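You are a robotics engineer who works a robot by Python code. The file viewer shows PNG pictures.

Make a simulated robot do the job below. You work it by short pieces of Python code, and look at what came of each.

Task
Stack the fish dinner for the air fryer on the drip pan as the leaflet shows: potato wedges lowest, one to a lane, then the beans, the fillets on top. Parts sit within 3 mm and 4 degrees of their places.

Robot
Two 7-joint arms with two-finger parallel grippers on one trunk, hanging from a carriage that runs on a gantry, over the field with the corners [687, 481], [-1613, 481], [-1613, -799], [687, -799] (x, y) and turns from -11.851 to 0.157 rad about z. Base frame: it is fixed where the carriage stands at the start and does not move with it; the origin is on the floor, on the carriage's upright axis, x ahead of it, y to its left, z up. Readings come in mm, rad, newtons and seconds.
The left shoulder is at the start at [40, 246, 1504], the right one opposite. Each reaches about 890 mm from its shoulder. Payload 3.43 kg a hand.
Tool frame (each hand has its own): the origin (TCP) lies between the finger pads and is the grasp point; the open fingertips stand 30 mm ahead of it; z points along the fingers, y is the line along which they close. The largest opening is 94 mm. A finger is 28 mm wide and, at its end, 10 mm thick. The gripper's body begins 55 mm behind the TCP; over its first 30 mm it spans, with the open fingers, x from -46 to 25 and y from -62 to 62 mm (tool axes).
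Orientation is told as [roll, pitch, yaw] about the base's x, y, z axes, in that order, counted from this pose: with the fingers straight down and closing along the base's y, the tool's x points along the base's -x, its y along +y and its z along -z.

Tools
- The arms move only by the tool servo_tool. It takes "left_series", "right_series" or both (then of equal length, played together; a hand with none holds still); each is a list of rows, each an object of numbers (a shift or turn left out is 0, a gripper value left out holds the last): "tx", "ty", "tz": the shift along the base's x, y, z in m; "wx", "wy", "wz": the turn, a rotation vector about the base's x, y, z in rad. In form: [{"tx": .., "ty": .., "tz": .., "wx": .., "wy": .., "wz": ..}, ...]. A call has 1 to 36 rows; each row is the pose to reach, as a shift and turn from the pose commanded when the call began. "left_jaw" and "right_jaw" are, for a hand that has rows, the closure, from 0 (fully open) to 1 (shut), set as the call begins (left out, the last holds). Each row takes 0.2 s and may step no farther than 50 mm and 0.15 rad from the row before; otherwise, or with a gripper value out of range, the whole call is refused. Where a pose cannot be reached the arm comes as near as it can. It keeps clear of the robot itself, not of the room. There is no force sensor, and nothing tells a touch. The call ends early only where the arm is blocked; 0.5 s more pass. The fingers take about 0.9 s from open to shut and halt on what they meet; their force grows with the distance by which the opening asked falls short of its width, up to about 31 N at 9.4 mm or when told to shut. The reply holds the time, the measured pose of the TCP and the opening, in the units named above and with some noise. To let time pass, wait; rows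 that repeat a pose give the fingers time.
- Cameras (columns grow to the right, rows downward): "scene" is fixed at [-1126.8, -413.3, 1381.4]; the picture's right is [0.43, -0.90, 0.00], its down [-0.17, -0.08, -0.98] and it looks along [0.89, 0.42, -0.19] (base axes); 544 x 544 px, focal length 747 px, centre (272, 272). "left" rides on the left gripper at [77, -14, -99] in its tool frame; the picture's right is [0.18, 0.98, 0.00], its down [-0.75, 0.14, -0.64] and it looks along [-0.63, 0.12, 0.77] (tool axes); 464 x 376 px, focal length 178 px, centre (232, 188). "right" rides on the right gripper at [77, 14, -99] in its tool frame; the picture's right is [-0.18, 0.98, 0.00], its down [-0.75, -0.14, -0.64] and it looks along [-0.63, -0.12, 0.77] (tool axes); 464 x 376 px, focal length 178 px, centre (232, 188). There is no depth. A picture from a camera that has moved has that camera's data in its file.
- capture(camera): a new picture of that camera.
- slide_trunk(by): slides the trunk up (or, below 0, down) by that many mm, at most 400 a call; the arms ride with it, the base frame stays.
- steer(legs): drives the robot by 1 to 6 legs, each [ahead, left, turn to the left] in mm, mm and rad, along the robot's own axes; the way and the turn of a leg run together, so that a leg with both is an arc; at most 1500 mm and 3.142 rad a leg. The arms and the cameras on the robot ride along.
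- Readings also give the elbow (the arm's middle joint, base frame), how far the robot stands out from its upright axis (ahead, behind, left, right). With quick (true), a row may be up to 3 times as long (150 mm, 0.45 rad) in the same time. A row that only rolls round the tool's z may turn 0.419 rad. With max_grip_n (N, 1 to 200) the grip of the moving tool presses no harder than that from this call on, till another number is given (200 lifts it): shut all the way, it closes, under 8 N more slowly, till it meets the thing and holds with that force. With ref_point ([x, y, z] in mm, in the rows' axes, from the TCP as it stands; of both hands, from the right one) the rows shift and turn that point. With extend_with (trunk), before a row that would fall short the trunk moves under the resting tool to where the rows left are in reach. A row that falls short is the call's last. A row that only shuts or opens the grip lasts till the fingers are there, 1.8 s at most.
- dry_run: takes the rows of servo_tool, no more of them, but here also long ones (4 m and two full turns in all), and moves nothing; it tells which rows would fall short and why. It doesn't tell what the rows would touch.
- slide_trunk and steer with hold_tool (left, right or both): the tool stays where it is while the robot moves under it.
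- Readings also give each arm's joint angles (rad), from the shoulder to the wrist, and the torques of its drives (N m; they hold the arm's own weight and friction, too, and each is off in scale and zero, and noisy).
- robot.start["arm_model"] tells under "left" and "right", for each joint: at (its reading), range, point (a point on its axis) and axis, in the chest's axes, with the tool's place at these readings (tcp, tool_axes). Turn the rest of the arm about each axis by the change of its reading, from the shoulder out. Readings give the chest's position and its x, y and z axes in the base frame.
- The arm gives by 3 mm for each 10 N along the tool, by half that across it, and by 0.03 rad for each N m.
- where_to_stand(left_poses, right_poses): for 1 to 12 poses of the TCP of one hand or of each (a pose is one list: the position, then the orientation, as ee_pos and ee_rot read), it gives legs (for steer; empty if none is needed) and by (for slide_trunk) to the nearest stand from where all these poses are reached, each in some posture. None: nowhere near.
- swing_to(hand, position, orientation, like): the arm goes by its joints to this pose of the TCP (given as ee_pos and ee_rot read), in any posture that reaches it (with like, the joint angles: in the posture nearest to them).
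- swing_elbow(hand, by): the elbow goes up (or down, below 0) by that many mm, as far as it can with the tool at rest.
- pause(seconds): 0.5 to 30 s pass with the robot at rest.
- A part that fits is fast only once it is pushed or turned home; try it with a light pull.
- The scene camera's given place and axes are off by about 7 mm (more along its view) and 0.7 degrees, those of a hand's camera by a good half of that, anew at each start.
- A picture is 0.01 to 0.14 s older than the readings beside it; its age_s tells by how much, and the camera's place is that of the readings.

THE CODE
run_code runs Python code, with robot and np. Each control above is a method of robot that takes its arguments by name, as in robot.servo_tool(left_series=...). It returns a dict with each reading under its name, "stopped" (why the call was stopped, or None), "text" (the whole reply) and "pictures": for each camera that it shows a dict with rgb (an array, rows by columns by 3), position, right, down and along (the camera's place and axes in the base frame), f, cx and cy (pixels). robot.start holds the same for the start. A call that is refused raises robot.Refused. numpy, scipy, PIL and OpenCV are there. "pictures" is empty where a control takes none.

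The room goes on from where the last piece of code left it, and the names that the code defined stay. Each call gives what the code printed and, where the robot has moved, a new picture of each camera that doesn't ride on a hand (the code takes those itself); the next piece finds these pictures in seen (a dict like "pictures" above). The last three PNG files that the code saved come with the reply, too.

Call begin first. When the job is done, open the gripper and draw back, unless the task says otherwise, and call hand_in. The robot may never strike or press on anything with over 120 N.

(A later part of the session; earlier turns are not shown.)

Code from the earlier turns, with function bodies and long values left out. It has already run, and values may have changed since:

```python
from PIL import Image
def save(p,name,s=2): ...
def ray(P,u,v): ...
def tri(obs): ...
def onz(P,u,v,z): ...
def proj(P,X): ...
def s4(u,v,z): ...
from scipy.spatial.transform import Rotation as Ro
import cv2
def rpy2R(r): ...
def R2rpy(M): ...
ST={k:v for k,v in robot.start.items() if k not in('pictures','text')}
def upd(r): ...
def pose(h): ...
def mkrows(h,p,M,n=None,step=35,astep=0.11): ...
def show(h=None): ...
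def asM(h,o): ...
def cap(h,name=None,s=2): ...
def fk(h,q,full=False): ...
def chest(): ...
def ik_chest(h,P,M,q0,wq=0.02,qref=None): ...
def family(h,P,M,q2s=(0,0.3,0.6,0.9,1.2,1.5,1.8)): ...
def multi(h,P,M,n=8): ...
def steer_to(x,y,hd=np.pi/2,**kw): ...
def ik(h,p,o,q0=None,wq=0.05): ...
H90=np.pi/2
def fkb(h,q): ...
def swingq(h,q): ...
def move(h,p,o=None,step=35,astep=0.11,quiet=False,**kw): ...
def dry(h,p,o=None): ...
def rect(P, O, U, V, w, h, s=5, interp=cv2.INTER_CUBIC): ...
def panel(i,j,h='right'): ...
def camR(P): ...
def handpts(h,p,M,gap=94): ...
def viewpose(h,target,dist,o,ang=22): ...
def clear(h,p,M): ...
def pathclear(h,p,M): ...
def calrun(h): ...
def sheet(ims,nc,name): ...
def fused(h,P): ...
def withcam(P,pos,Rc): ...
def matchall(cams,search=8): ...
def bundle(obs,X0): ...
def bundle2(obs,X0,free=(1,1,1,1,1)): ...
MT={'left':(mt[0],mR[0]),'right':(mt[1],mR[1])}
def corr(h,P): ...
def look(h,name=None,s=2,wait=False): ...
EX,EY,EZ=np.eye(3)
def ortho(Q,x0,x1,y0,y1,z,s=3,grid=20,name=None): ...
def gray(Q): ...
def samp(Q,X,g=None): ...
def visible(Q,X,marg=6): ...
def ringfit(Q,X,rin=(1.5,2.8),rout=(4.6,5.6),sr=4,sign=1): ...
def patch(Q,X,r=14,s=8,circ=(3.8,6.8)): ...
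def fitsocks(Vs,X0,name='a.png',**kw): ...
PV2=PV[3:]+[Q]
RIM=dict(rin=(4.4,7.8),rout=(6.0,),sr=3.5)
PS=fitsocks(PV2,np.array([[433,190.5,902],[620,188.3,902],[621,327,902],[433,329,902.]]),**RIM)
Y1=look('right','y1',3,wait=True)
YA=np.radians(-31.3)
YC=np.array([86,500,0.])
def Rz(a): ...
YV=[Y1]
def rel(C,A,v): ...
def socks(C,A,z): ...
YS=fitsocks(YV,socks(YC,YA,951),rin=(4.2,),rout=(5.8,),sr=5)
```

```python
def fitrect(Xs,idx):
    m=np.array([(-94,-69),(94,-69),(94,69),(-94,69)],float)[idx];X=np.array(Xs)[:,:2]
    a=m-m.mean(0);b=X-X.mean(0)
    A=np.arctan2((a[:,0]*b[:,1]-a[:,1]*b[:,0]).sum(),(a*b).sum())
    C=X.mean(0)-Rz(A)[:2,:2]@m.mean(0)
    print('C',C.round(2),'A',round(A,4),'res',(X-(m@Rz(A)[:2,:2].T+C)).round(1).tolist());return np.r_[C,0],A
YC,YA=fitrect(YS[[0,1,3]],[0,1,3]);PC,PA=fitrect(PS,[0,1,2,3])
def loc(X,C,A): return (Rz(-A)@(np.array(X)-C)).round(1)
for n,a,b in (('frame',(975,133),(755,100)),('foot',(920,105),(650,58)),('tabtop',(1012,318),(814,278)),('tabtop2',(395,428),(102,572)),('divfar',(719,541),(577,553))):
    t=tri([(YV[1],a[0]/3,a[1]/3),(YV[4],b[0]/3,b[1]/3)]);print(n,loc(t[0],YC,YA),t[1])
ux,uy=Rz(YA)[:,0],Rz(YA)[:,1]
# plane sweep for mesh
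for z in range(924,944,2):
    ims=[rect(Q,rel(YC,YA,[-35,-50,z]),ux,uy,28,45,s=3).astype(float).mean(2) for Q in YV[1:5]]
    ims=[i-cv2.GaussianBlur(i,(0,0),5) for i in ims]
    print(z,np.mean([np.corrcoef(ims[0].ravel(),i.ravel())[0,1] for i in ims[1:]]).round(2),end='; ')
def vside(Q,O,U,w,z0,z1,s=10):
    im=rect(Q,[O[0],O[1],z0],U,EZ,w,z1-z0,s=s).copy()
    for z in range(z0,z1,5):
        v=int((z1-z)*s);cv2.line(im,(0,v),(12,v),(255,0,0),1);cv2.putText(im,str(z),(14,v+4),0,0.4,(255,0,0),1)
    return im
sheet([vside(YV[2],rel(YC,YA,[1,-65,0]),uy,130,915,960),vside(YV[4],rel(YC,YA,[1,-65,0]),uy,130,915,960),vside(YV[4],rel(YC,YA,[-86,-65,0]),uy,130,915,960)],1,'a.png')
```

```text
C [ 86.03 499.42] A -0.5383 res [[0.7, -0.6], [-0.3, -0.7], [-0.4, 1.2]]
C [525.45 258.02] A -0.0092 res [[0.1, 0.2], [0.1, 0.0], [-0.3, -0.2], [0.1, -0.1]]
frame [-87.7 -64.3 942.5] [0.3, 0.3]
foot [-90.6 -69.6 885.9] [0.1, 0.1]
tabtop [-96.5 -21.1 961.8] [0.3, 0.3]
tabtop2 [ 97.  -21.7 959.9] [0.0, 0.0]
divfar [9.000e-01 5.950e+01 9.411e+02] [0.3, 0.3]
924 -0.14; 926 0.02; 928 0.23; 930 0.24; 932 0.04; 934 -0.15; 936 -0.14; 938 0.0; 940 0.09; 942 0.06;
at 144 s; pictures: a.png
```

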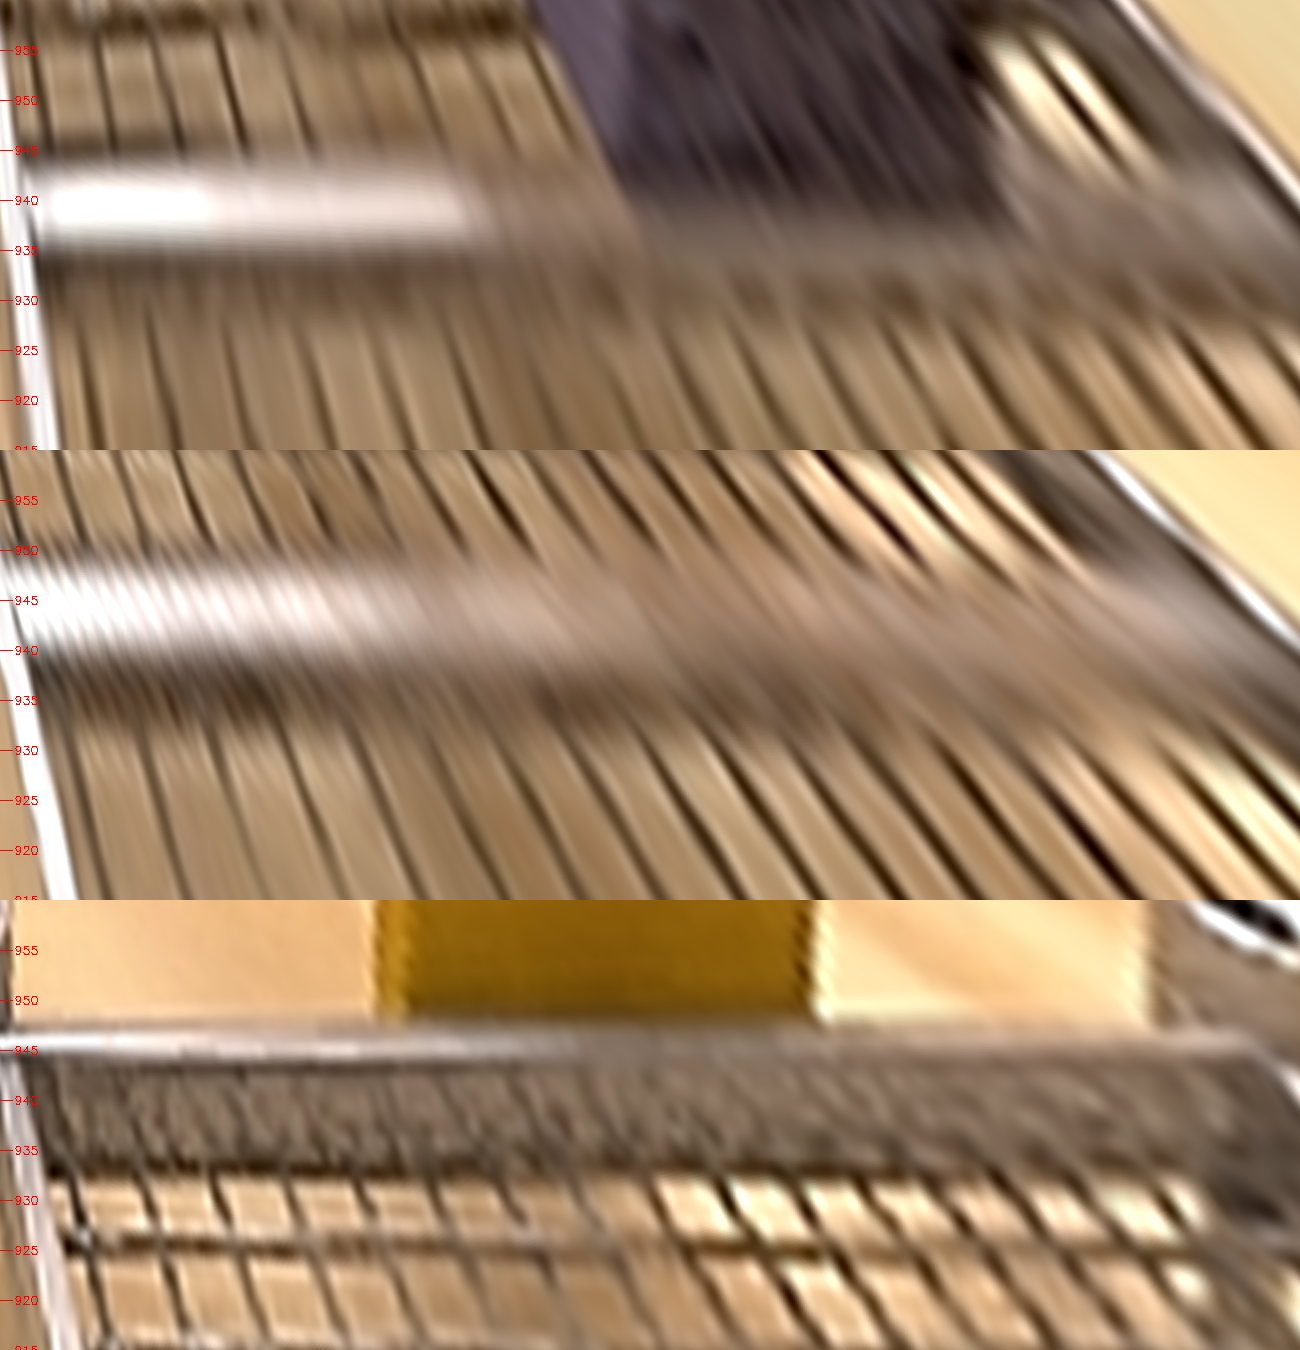

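```python
def toolcam(h): return dict(position=MT[h][0],right=MT[h][1][:,0],down=MT[h][1][:,1],along=MT[h][1][:,2],f=178.2,cx=232,cy=188)
T=toolcam('right')
for uv,y in (((863,407),47),((862,497),47),((519,467),-47),((552,540),-47)):
    o,d=ray(T,uv[0]/3,uv[1]/3);print((o+d*(y-o[1])/d[1]).round(1))
def orthoL(Q,C,A,z,x0=-110,x1=110,y0=-85,y1=85,s=5,name=None,lines=()):
    R=Rz(A);im=rect(Q,rel(C,A,[x0,y0,z]),R[:,0],R[:,1],x1-x0,y1-y0,s=s).copy()
    for x in np.arange(np.ceil(x0/10)*10,x1,10):
        u=int((x-x0)*s);cv2.line(im,(u,0),(u,8),(255,0,0),1);cv2.putText(im,str(int(x)),(u-10,20),0,0.36,(255,0,0),1)
    for y in np.arange(np.ceil(y0/10)*10,y1,10):
        v=int((y1-y)*s);cv2.line(im,(0,v),(8,v),(255,0,0),1);cv2.putText(im,str(int(y)),(10,v+4),0,0.36,(255,0,0),1)
    for (xa,ya),(xb,yb) in lines: cv2.line(im,(int((xa-x0)*s),int((y1-ya)*s)),(int((xb-x0)*s),int((y1-yb)*s)),(0,0,255),1)
    if name: Image.fromarray(im).save(name+'.png')
    return im
move('right',rel(YC,YA,[0,0,985]),[0,0,H90+YA],jaw=None) if False else None
move('right',rel(YC,YA,[0,0,1010]),[0,0,H90+YA])
move('right',rel(YC,YA,[0,0,980]),[0,0,H90+YA])
Q=look('right','a',3,wait=True);YV.append(Q)
print(loc(Q['hand'][0],YC,YA),R2rpy(Q['hand'][1])-[0,0,H90+YA])
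orthoL(Q,YC,YA,938.5,name='b',lines=[((x,-60),(x,60)) for x in(-47,0,47)]);
```

```text
[15.4 47.  24.9]
[-11.6  47.   24.2]
[ 13.2 -47.   28.3]
[-13.1 -47.   28.3]
right [85.8, 500.4, 1009.1] [-0.002, 0.001, 1.033] gap 93.9 elb [153.9, 155.1, 1240.1] q [0.445, -0.026, -0.084, 1.101, -0.518, -1.546, 1.145]
right [87.9, 500.3, 979.8] [0.005, 0.0, 1.033] gap 93.9 elb [161.5, 160.1, 1241.0] q [0.457, -0.002, -0.131, 1.007, -0.483, -1.443, 1.136]
[9.000e-01 1.400e+00 9.806e+02] [4.84639511e-03 2.54580693e-05 1.52117324e-03]
at 147 s; pictures: scene, a.png, b.png
```

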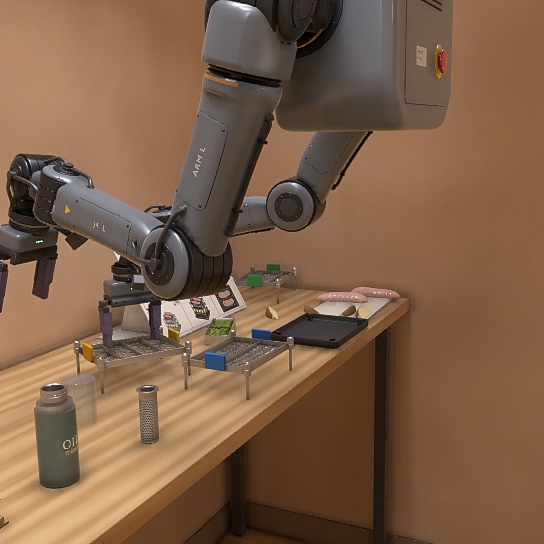

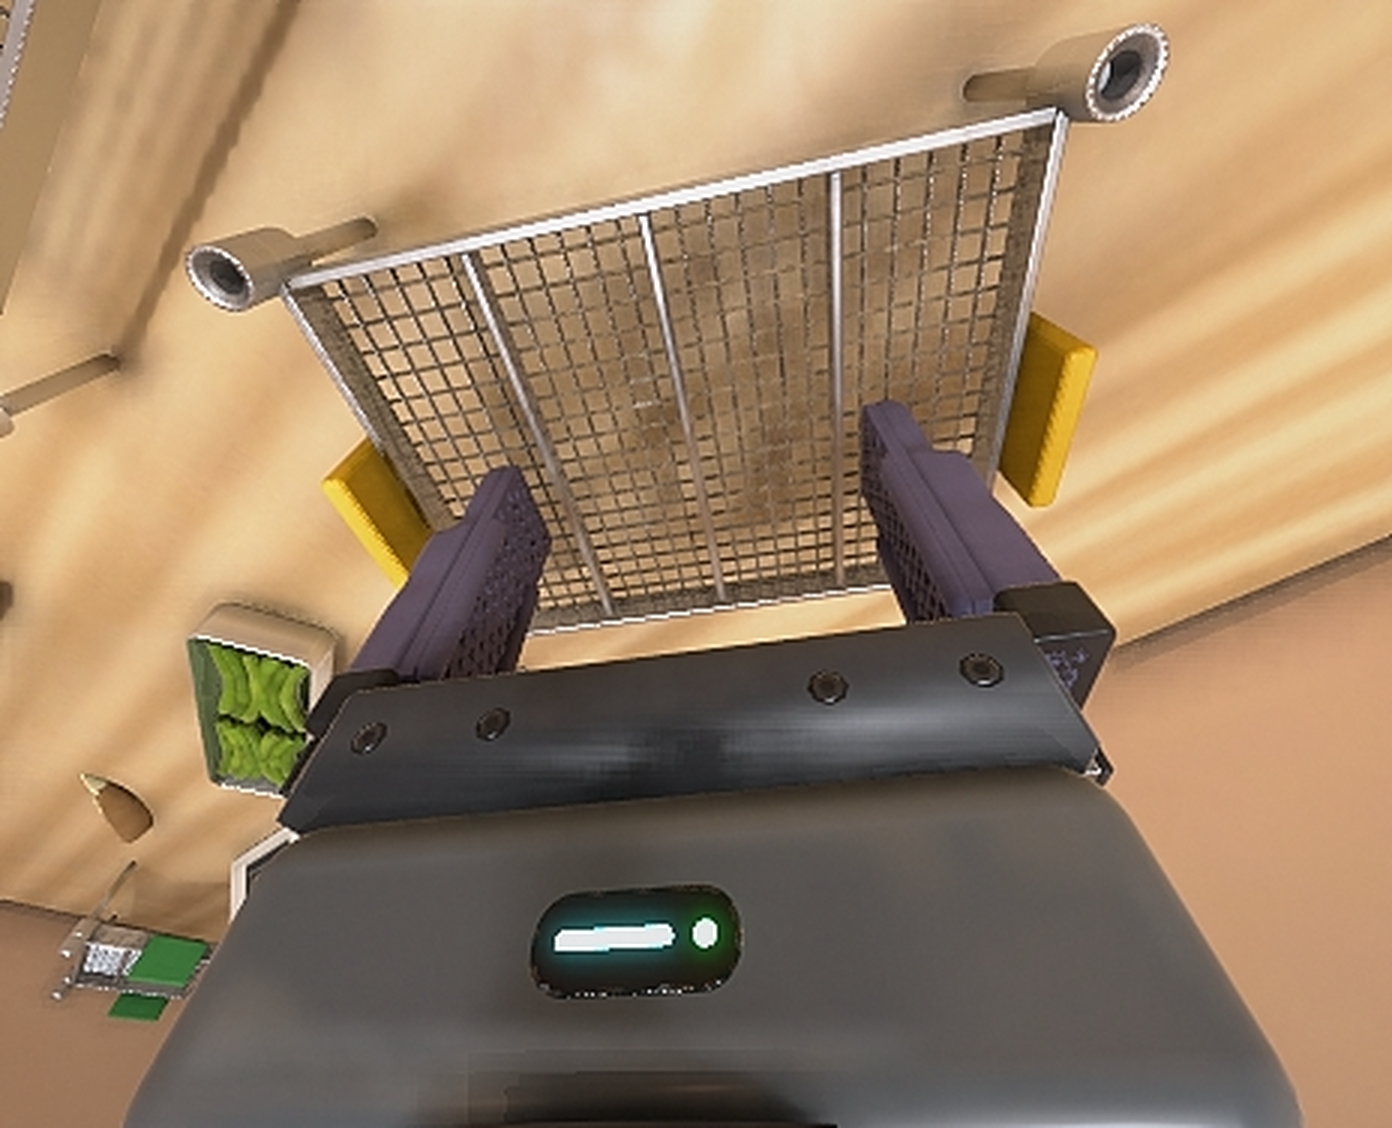

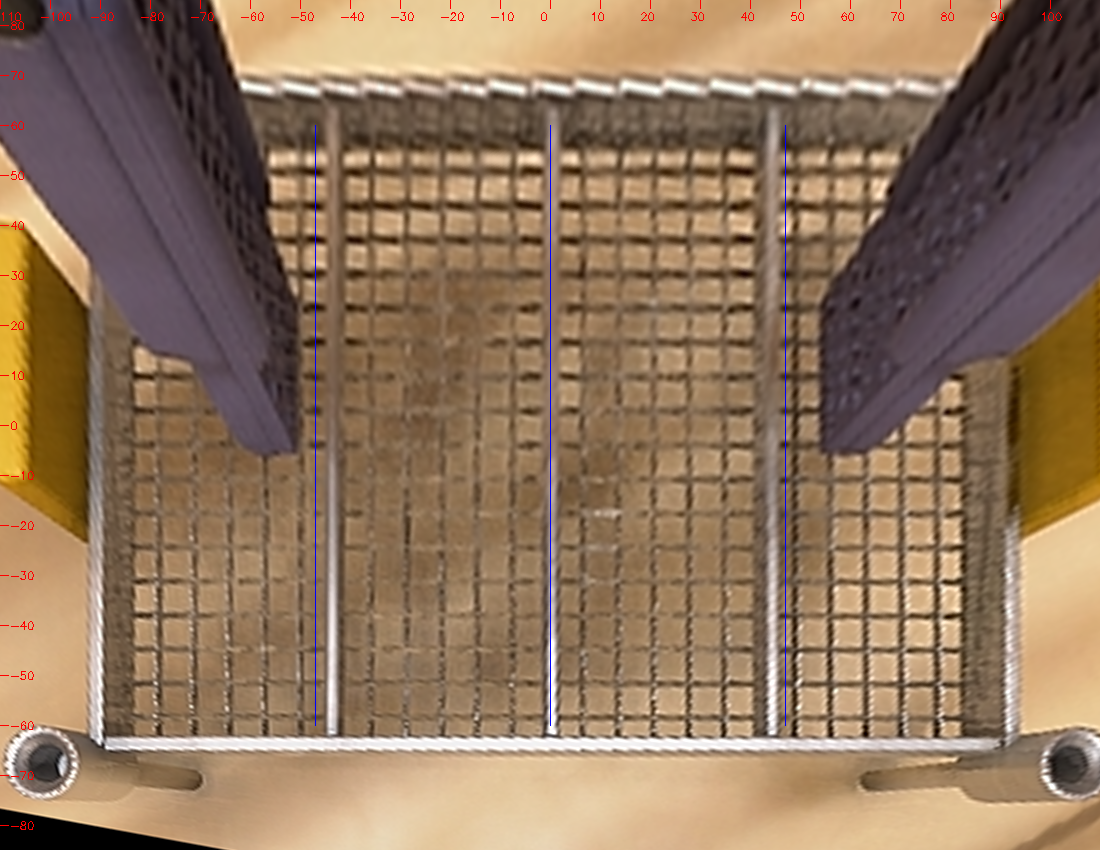

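```python
def rmove(h,dp=(0,0,0),w=(0,0,0),step=20,astep=0.08,n=None,hold=0,quiet=False,**kw):
    dp=np.array(dp,float);w=np.array(w,float)
    if n is None: n=max(1,int(np.ceil(max(np.linalg.norm(dp)/step,np.linalg.norm(w)/astep))))
    rows=[dict(zip(('tx','ty','tz','wx','wy','wz'),map(float,np.r_[dp*i/n/1000,w*i/n]))) for i in list(range(1,n+1))+[n]*hold]
    r=upd(robot.servo_tool(**{h+'_series':rows},**kw))
    if not quiet: show(h)
    return r
def jaw(h,gap=None,c=None,**kw):
    if c is None: c=float(np.clip(1-gap/94,0,1))
    r=rmove(h,n=1,hold=5,quiet=True,**{h+'_jaw':c},**kw);print(h,'gap',ST[h+'_finger_gap']);return r
rmove('right',[0,0,-12],step=4)
Q=look('right');print(loc(Q['hand'][0],YC,YA));a=orthoL(Q,YC,YA,938.5,y0=-40,y1=40)
rmove('right',[0,0,-7.5],step=3)
Q=look('right','a',3,wait=True);print(loc(Q['hand'][0],YC,YA),R2rpy(Q['hand'][1])-[0,0,H90+YA]);b=orthoL(Q,YC,YA,938.5,y0=-40,y1=40)
sheet([a,b],1,'b.png')
```

```text
right [86.9, 500.0, 969.2] [0.008, 0.001, 1.033] gap 93.9 elb [163.2, 161.8, 1243.8] q [0.466, 0.003, -0.152, 0.963, -0.464, -1.401, 1.131]
[8.000e-01 7.000e-01 9.688e+02]
right [86.0, 499.2, 961.6] [0.008, -0.001, 1.033] gap 93.9 elb [163.0, 164.7, 1246.5] q [0.476, 0.005, -0.166, 0.929, -0.45, -1.375, 1.127]
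[-2.000e-01  1.000e-01  9.618e+02] [ 0.00607862 -0.00132167  0.00122455]
at 149 s; pictures: scene, a.png, b.png
```

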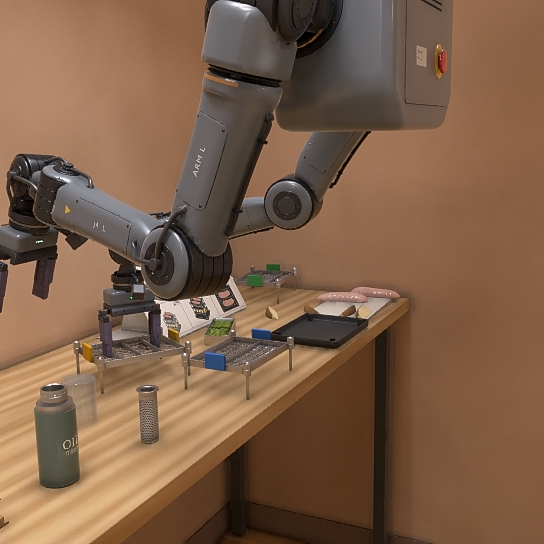

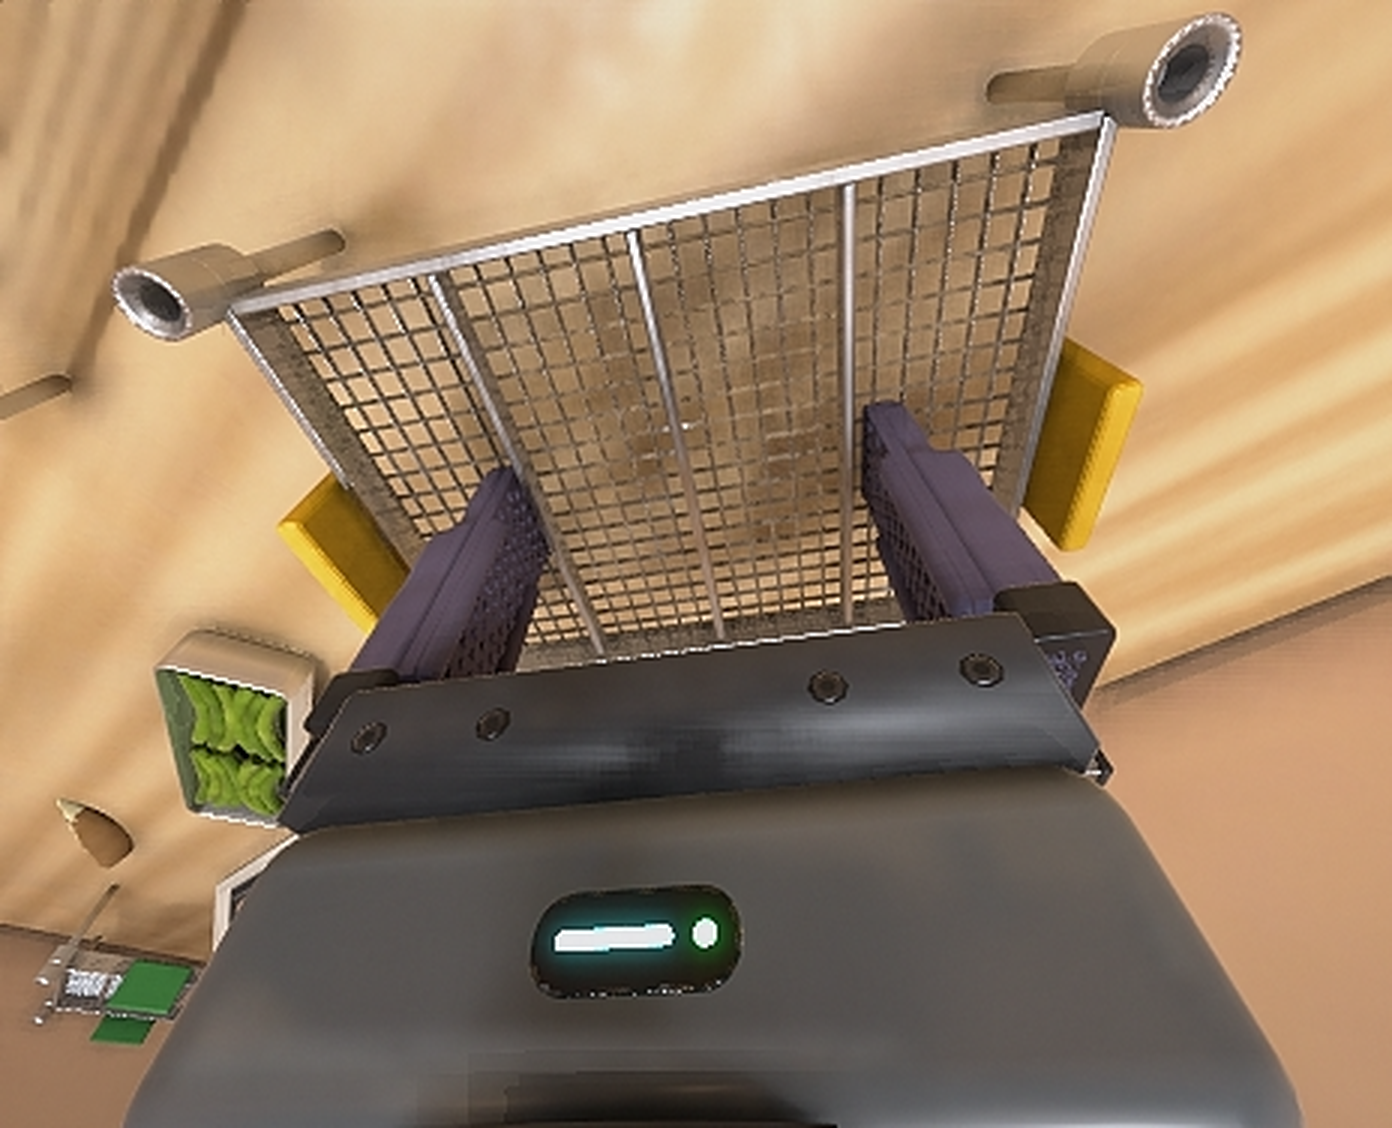

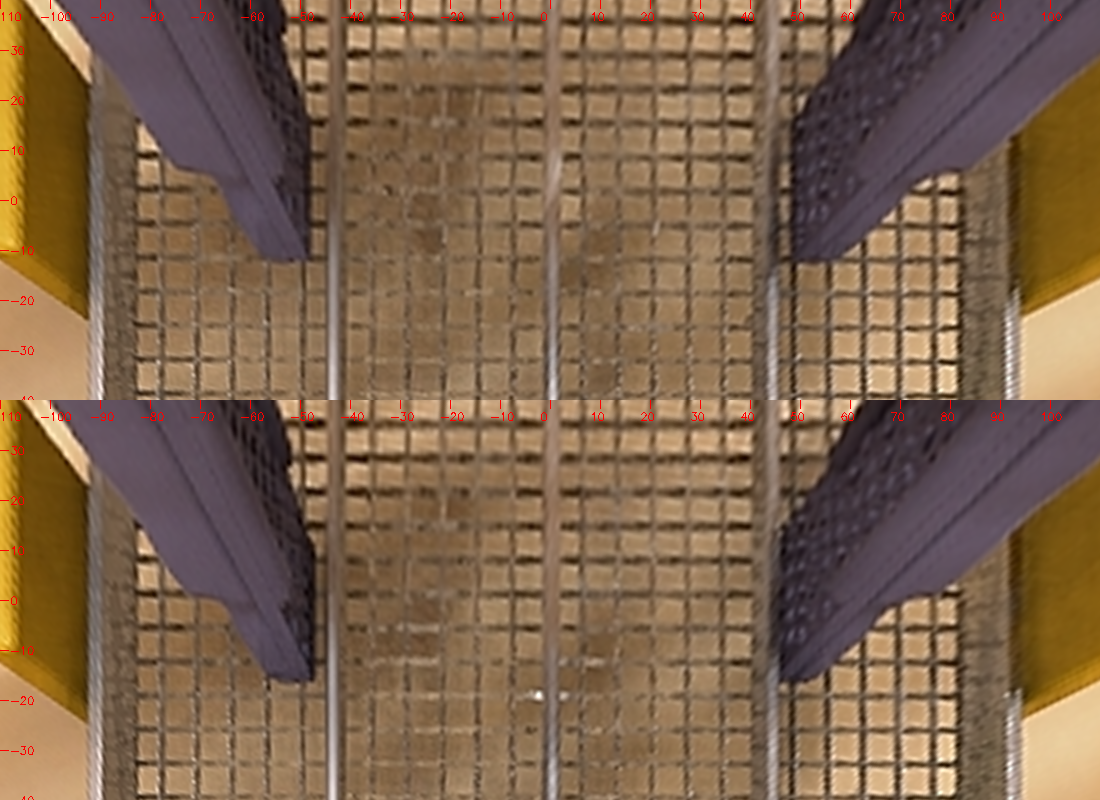

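```python
rmove('right',[0.4,-0.2,-1.2])
jaw('right',c=1,max_grip_n=22)
Q0=look('right',wait=True);print(ST['right_finger_gap'])
rmove('right',[0,0,15],step=4)
Q=look('right','a',3,wait=True)
def inhand(Q,guess):
    # fit sockets in the plane of the guess; report in rack-aligned frame
    out=[]
    for X in guess:
        if visible(Q,X): out.append(ringfit(Q,X,rin=(4.2,),rout=(5.8,),sr=4)[0])
    return np.array(out)
p,M=Q0['hand'];s0=inhand(Q0,socks(YC,YA,951.7)[:2]);g=(s0-p)@M;print(s0,g)
p,M=Q['hand'];s1=inhand(Q,g@M.T+p);print(s1,(s1-p)@M)
```

```text
right [86.1, 498.9, 961.5] [0.007, -0.001, 1.035] gap 93.8 elb [163.0, 164.7, 1246.5] q [0.475, 0.005, -0.166, 0.93, -0.45, -1.375, 1.127]
right gap 90.6
90.6
right [86.7, 499.4, 974.0] [0.003, -0.002, 1.034] gap 90.6 elb [162.1, 160.9, 1244.2] q [0.461, 0.0, -0.147, 0.984, -0.466, -1.424, 1.131]
[[-29.95425511 488.26636205 951.7       ]
 [131.75905089 390.88304065 951.7       ]] [[ 69.4465211   94.81605714   9.93883105]
 [ 70.20307606 -93.95394187  10.07926745]]
[[-30.50721751 487.61023337 965.03962608]
 [131.56624376 390.66276518 964.33899709]] [[ 69.49753442  94.90206642   9.93904521]
 [ 70.20307606 -93.95394187  10.07926745]]
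at 154 s; pictures: scene, a.png
```

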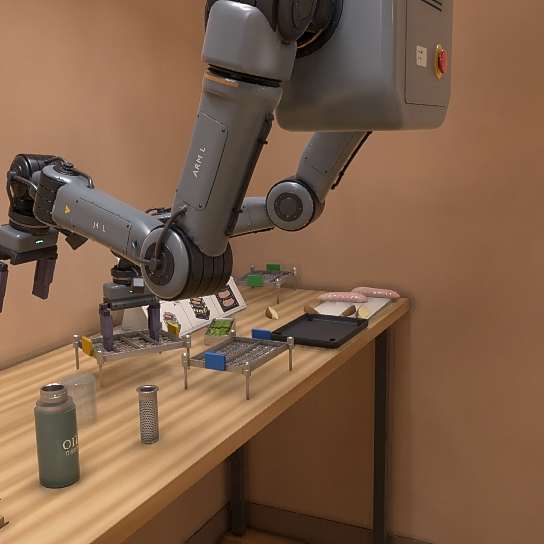

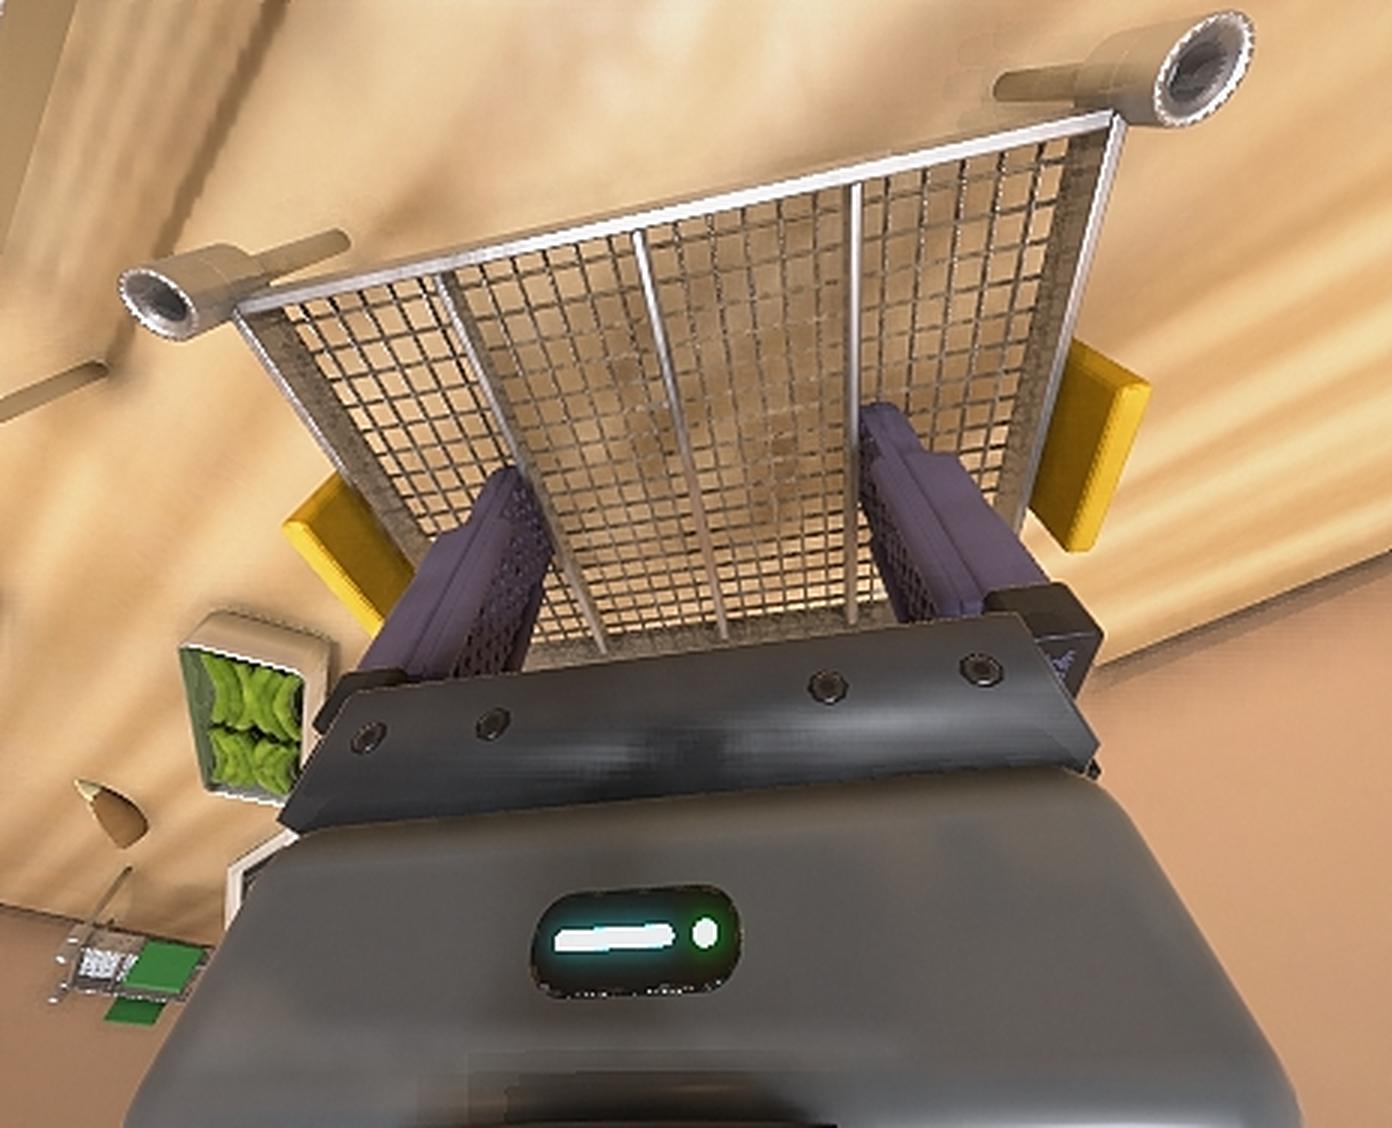

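```python
def grasp_T(Q,C,A,z):
    p,M=Q['hand'];return M.T@(np.array([C[0],C[1],z])-p),M.T@Rz(A)
def hand_for(G,C,A,z):
    M=Rz(A)@G[1].T;return np.array([C[0],C[1],z])-M@G[0],M
C,A=fitrect(s0,[0,1]);GY=grasp_T(Q0,C,A,951.9);print(GY)
rmove('right',[0,0,90],step=20)
p,M=hand_for(GY,[90,490],PA,1055);move('right',p,M,astep=0.08)
steer_to(320,-270);show()
Q=look('right','a',3,wait=True)
```

```text
C [ 86.5  498.68] A -0.542 res [[-0.3, 0.2], [0.3, -0.2]]
(array([0.82515409, 0.15443661, 9.89705861]), array([[ 4.00778026e-03, -9.99991159e-01, -1.27250337e-03],
       [-9.99991692e-01, -4.00682921e-03, -7.49054213e-04],
       [ 7.43948887e-04,  1.27549485e-03, -9.99998910e-01]]))
right [86.1, 497.5, 1063.6] [0.003, -0.002, 1.034] gap 90.6 elb [140.7, 147.6, 1238.8] q [0.421, -0.084, 0.0, 1.281, -0.532, -1.719, 1.1]
right [90.1, 491.7, 1066.7] [0.004, -0.004, 1.564] gap 90.6 elb [134.2, 152.7, 1242.5] q [0.442, -0.106, 0.098, 1.258, -0.857, -1.749, 0.813]
robot [306.5, -271.7, 1.568] [310.6, -272.5, 1530.2]
left [171.8, 277.8, 1130.4] [-0.004, -0.296, 1.563] gap 94.2 elb [75.4, -113.7, 1211.7] q [0.272, -0.002, -0.262, 1.669, -0.061, -1.646, 0.319]
right [480.1, 276.9, 1067.1] [0.002, -0.002, 1.561] gap 90.6 elb [524.9, -61.5, 1237.4] q [0.442, -0.105, 0.096, 1.258, -0.857, -1.749, 0.813]
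at 160 s; pictures: scene, a.png
```

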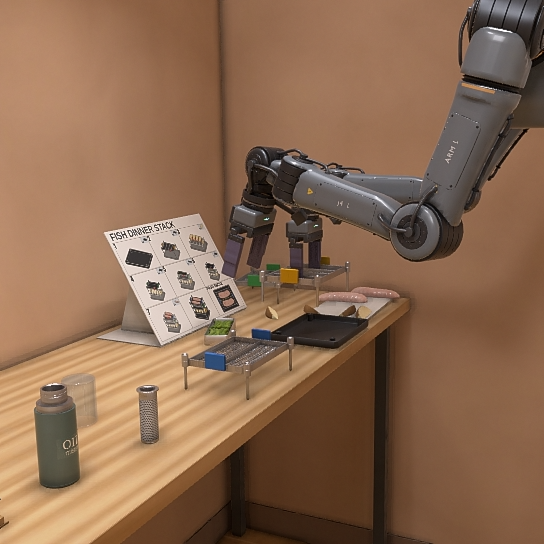

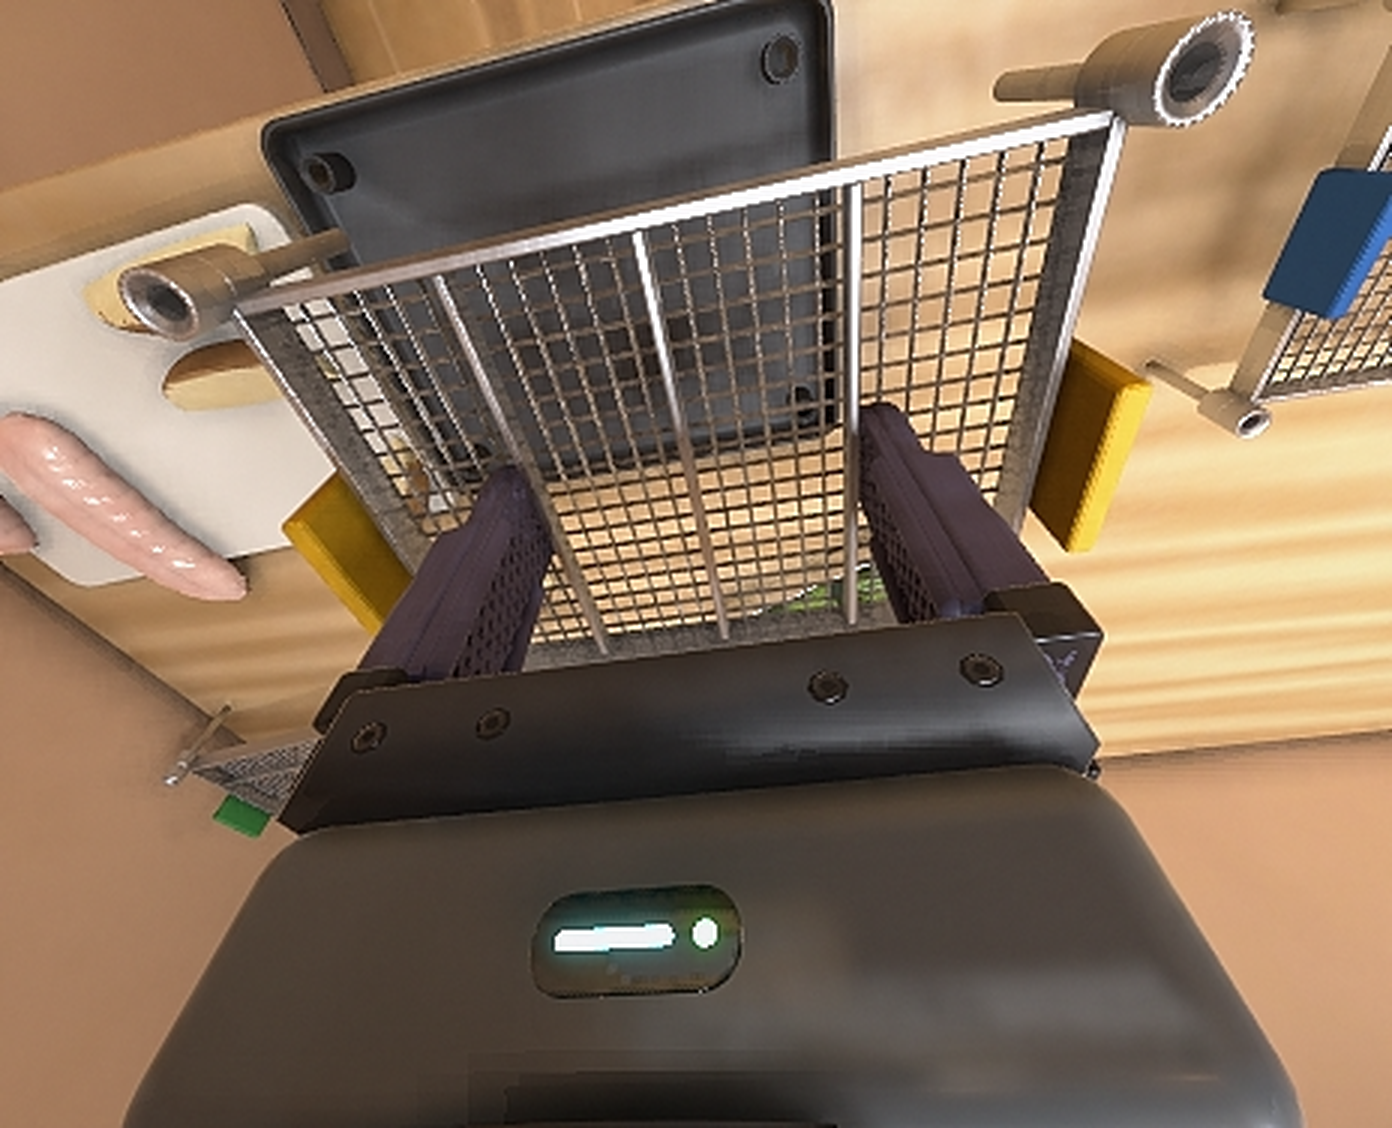

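```python
p,M=Q['hand']
for uv,gs in (((996,88),g[0]),((348,240),g[1])):
    o,d=ray(T,uv[0]/3,uv[1]/3);x=o+d*(gs[1]-np.sign(gs[1])*2-o[1])/d[1];print('tip',x.round(1))
def precise(h,p,M,tol=0.7,it=3):
    for i in range(it):
        Q=look(h,wait=(i==0));p1,M1=Q['hand'];dp=p-p1;w=Ro.from_matrix(M@M1.T).as_rotvec()
        if np.linalg.norm(dp)<tol and np.linalg.norm(w)<0.004: break
        rmove(h,dp,w,quiet=True,hold=1)
    Q=look(h);p1,M1=Q['hand'];print('err',(p1-p).round(1),Ro.from_matrix(M1@M.T).as_rotvec().round(4));return Q
p,M=hand_for(GY,PC,PA,904.4+71+22);move('right',p,M,step=20)
Q=precise('right',p,M);save(Q,'b.png',3)
ims=[]
for X in PS[:2]:
    c,s=ringfit(Q,X,**RIM);print(X,c.round(1),s);ims.append(patch(Q,c))
sheet(ims,2,'a.png')
```

```text
tip [69.6 92.8 80.8]
tip [ 69.3 -92.   80.7]
right [526.9, 261.7, 1006.4] [0.002, -0.004, 1.561] gap 90.6 elb [564.5, -76.6, 1229.0] q [0.382, 0.023, 0.052, 1.187, -0.838, -1.566, 0.791]
err [-1.2 -0.7 -0.4] [-0.0025 -0.0041  0.0039]
[430.9 190.1 904. ] [431.  190.2 904. ] 0.24250856
[618.9 188.2 904.2] [617.8 189.  904.2] 0.08394107
at 165 s; pictures: scene, b.png, a.png
```

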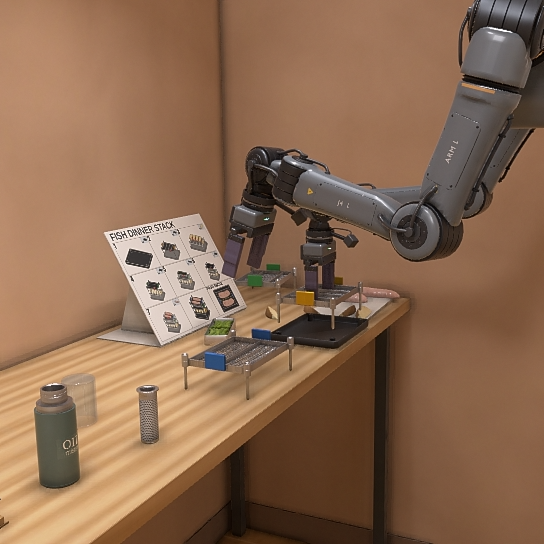

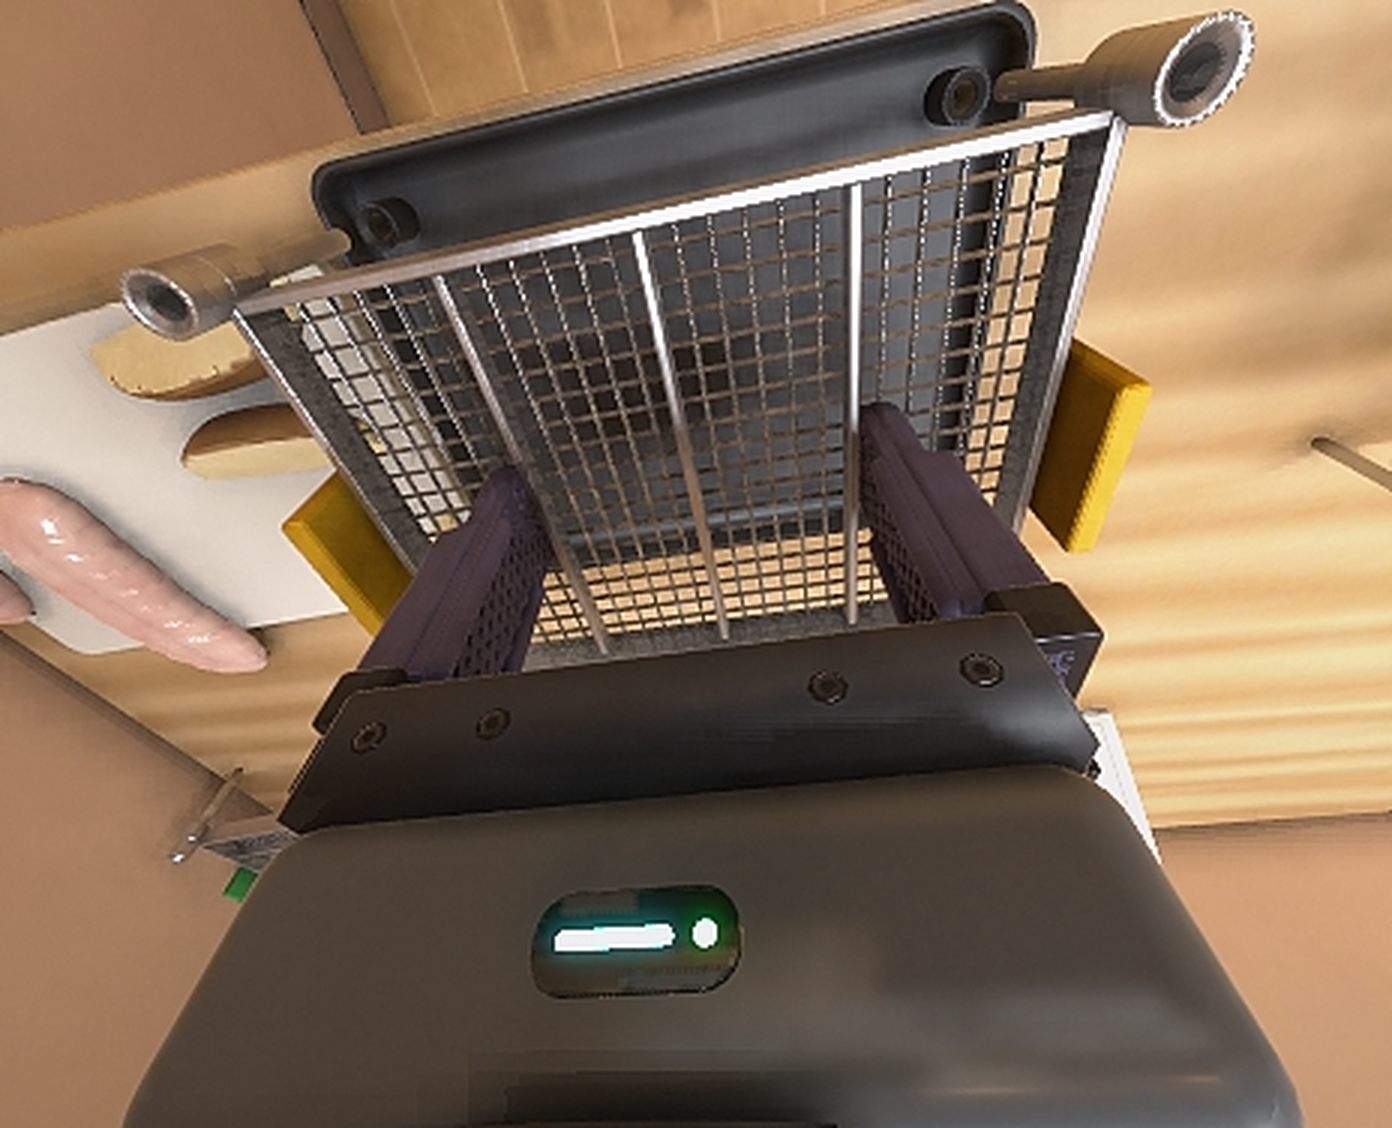

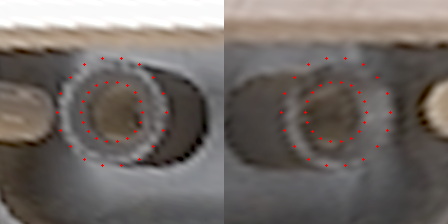

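```python
def zoom(Q,X,r=26,s=8):
    uv=proj(Q,X);M=np.array([[s,0,(r-uv[0]+0.5)*s],[0,s,(r-uv[1]+0.5)*s]])
    im=cv2.warpAffine(np.ascontiguousarray(Q['rgb']),M,(2*r*s,2*r*s),flags=cv2.INTER_CUBIC)
    return (255*(im/255.)**0.7).astype(np.uint8)
def legs(Q,G,L=71):
    p,M=Q['hand'];c=p+M@G[0];R=M@G[1]
    return np.array([c+R@np.array([x,y,-L]) for x,y in((-94,-69),(94,-69),(94,69),(-94,69))])
rmove('right',[0.8,0.5,-18],[0.001,0.002,-0.002],step=5)
Q=look('right',wait=True);print((legs(Q,GY)-PS).round(1));ims=[zoom(Q,X) for X in PS[:2]]
rmove('right',[0,0,-8],step=2)
Q=look('right',wait=True);print((legs(Q,GY)-PS).round(1));ims+=[zoom(Q,X) for X in PS[:2]]
sheet(ims,2,'a.png')
```

```text
right [525.7, 258.7, 989.7] [-0.002, -0.007, 1.56] gap 90.6 elb [576.6, -82.0, 1227.5] q [0.375, 0.052, -0.009, 1.152, -0.801, -1.499, 0.798]
[[-0.5  0.2  5.2]
 [-0.5 -0.7  5.2]
 [ 0.6 -0.5  5.6]
 [ 0.2  0.5  5.5]]
right [524.7, 257.8, 980.8] [-0.002, -0.007, 1.56] gap 90.6 elb [579.3, -78.9, 1227.9] q [0.38, 0.066, -0.033, 1.126, -0.78, -1.468, 0.794]
[[-1.   0.1 -4.1]
 [-1.  -0.6 -4. ]
 [-0.  -0.4 -3.6]
 [-0.4  0.4 -3.8]]
at 168 s; pictures: scene, a.png
```

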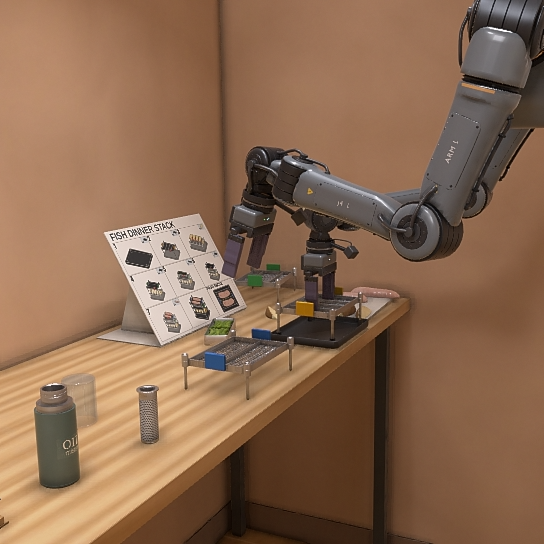

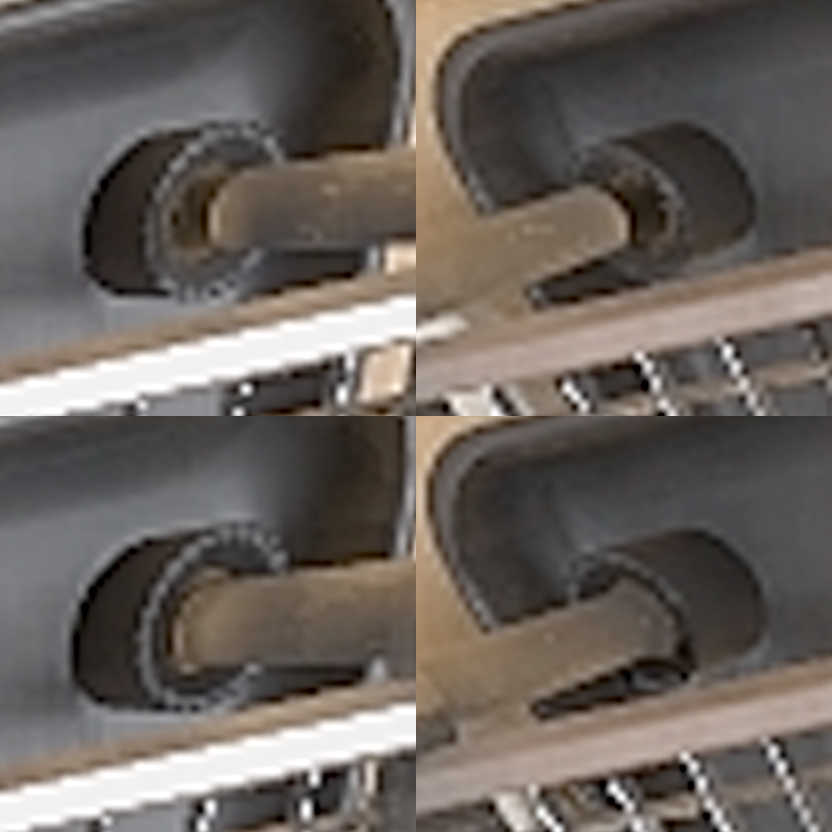

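```python
def inh(Q,g):
    p,M=Q['hand'];s=inhand(Q,g@M.T+p);return ((s-p)@M-g).round(1).tolist()
for i in range(5):
    rmove('right',[0.15,0,-4],step=2,quiet=True)
    Q=look('right');l=legs(Q,GY)-PS;print(i,l.mean(0).round(1),l[:,2].round(1),inh(Q,g),ST['right_joint torques'])
    if i>0 and l[:,2].mean()>zp-2: break
    zp=l[:,2].mean()
save(Q,'a.png',3)
```

```text
0 [-0.3  0.3 -7.4] [-6.7 -8.  -8.1 -6.9] [[-0.2, 0.0, 0.0], [-0.4, 0.0, 0.0]] [22.53, -1.31, 1.57, 7.24, -0.25, 0.16, 0.02]
1 [ -1.   -0.7 -12.2] [-11.4 -12.8 -12.9 -11.7] [[-0.1, 0.0, 0.0], [-0.4, 0.0, 0.0]] [22.31, -0.2, 1.25, 7.63, -0.08, 0.19, 0.1]
2 [ -0.2  -1.  -15.9] [-15.3 -16.3 -16.4 -15.6] [[-0.2, 0.0, 0.0], [-0.4, 0.0, 0.0]] [22.63, -0.96, 1.7, 7.18, -0.21, 0.21, 0.13]
3 [  0.9  -0.1 -17.9] [-17.4 -18.  -18.4 -17.9] [[-0.2, 0.0, 0.0], [-0.5, -0.2, 0.0]] [19.86, 0.57, 1.25, 6.97, 0.04, 0.44, 0.01]
4 [  0.6  -0.3 -17.4] [-17.  -17.4 -17.8 -17.5] [[-0.2, 0.0, 0.0], [-0.5, -0.2, 0.0]] [15.77, 0.39, 1.83, 3.52, 0.15, 0.7, 0.0]
at 173 s; pictures: scene, a.png
```

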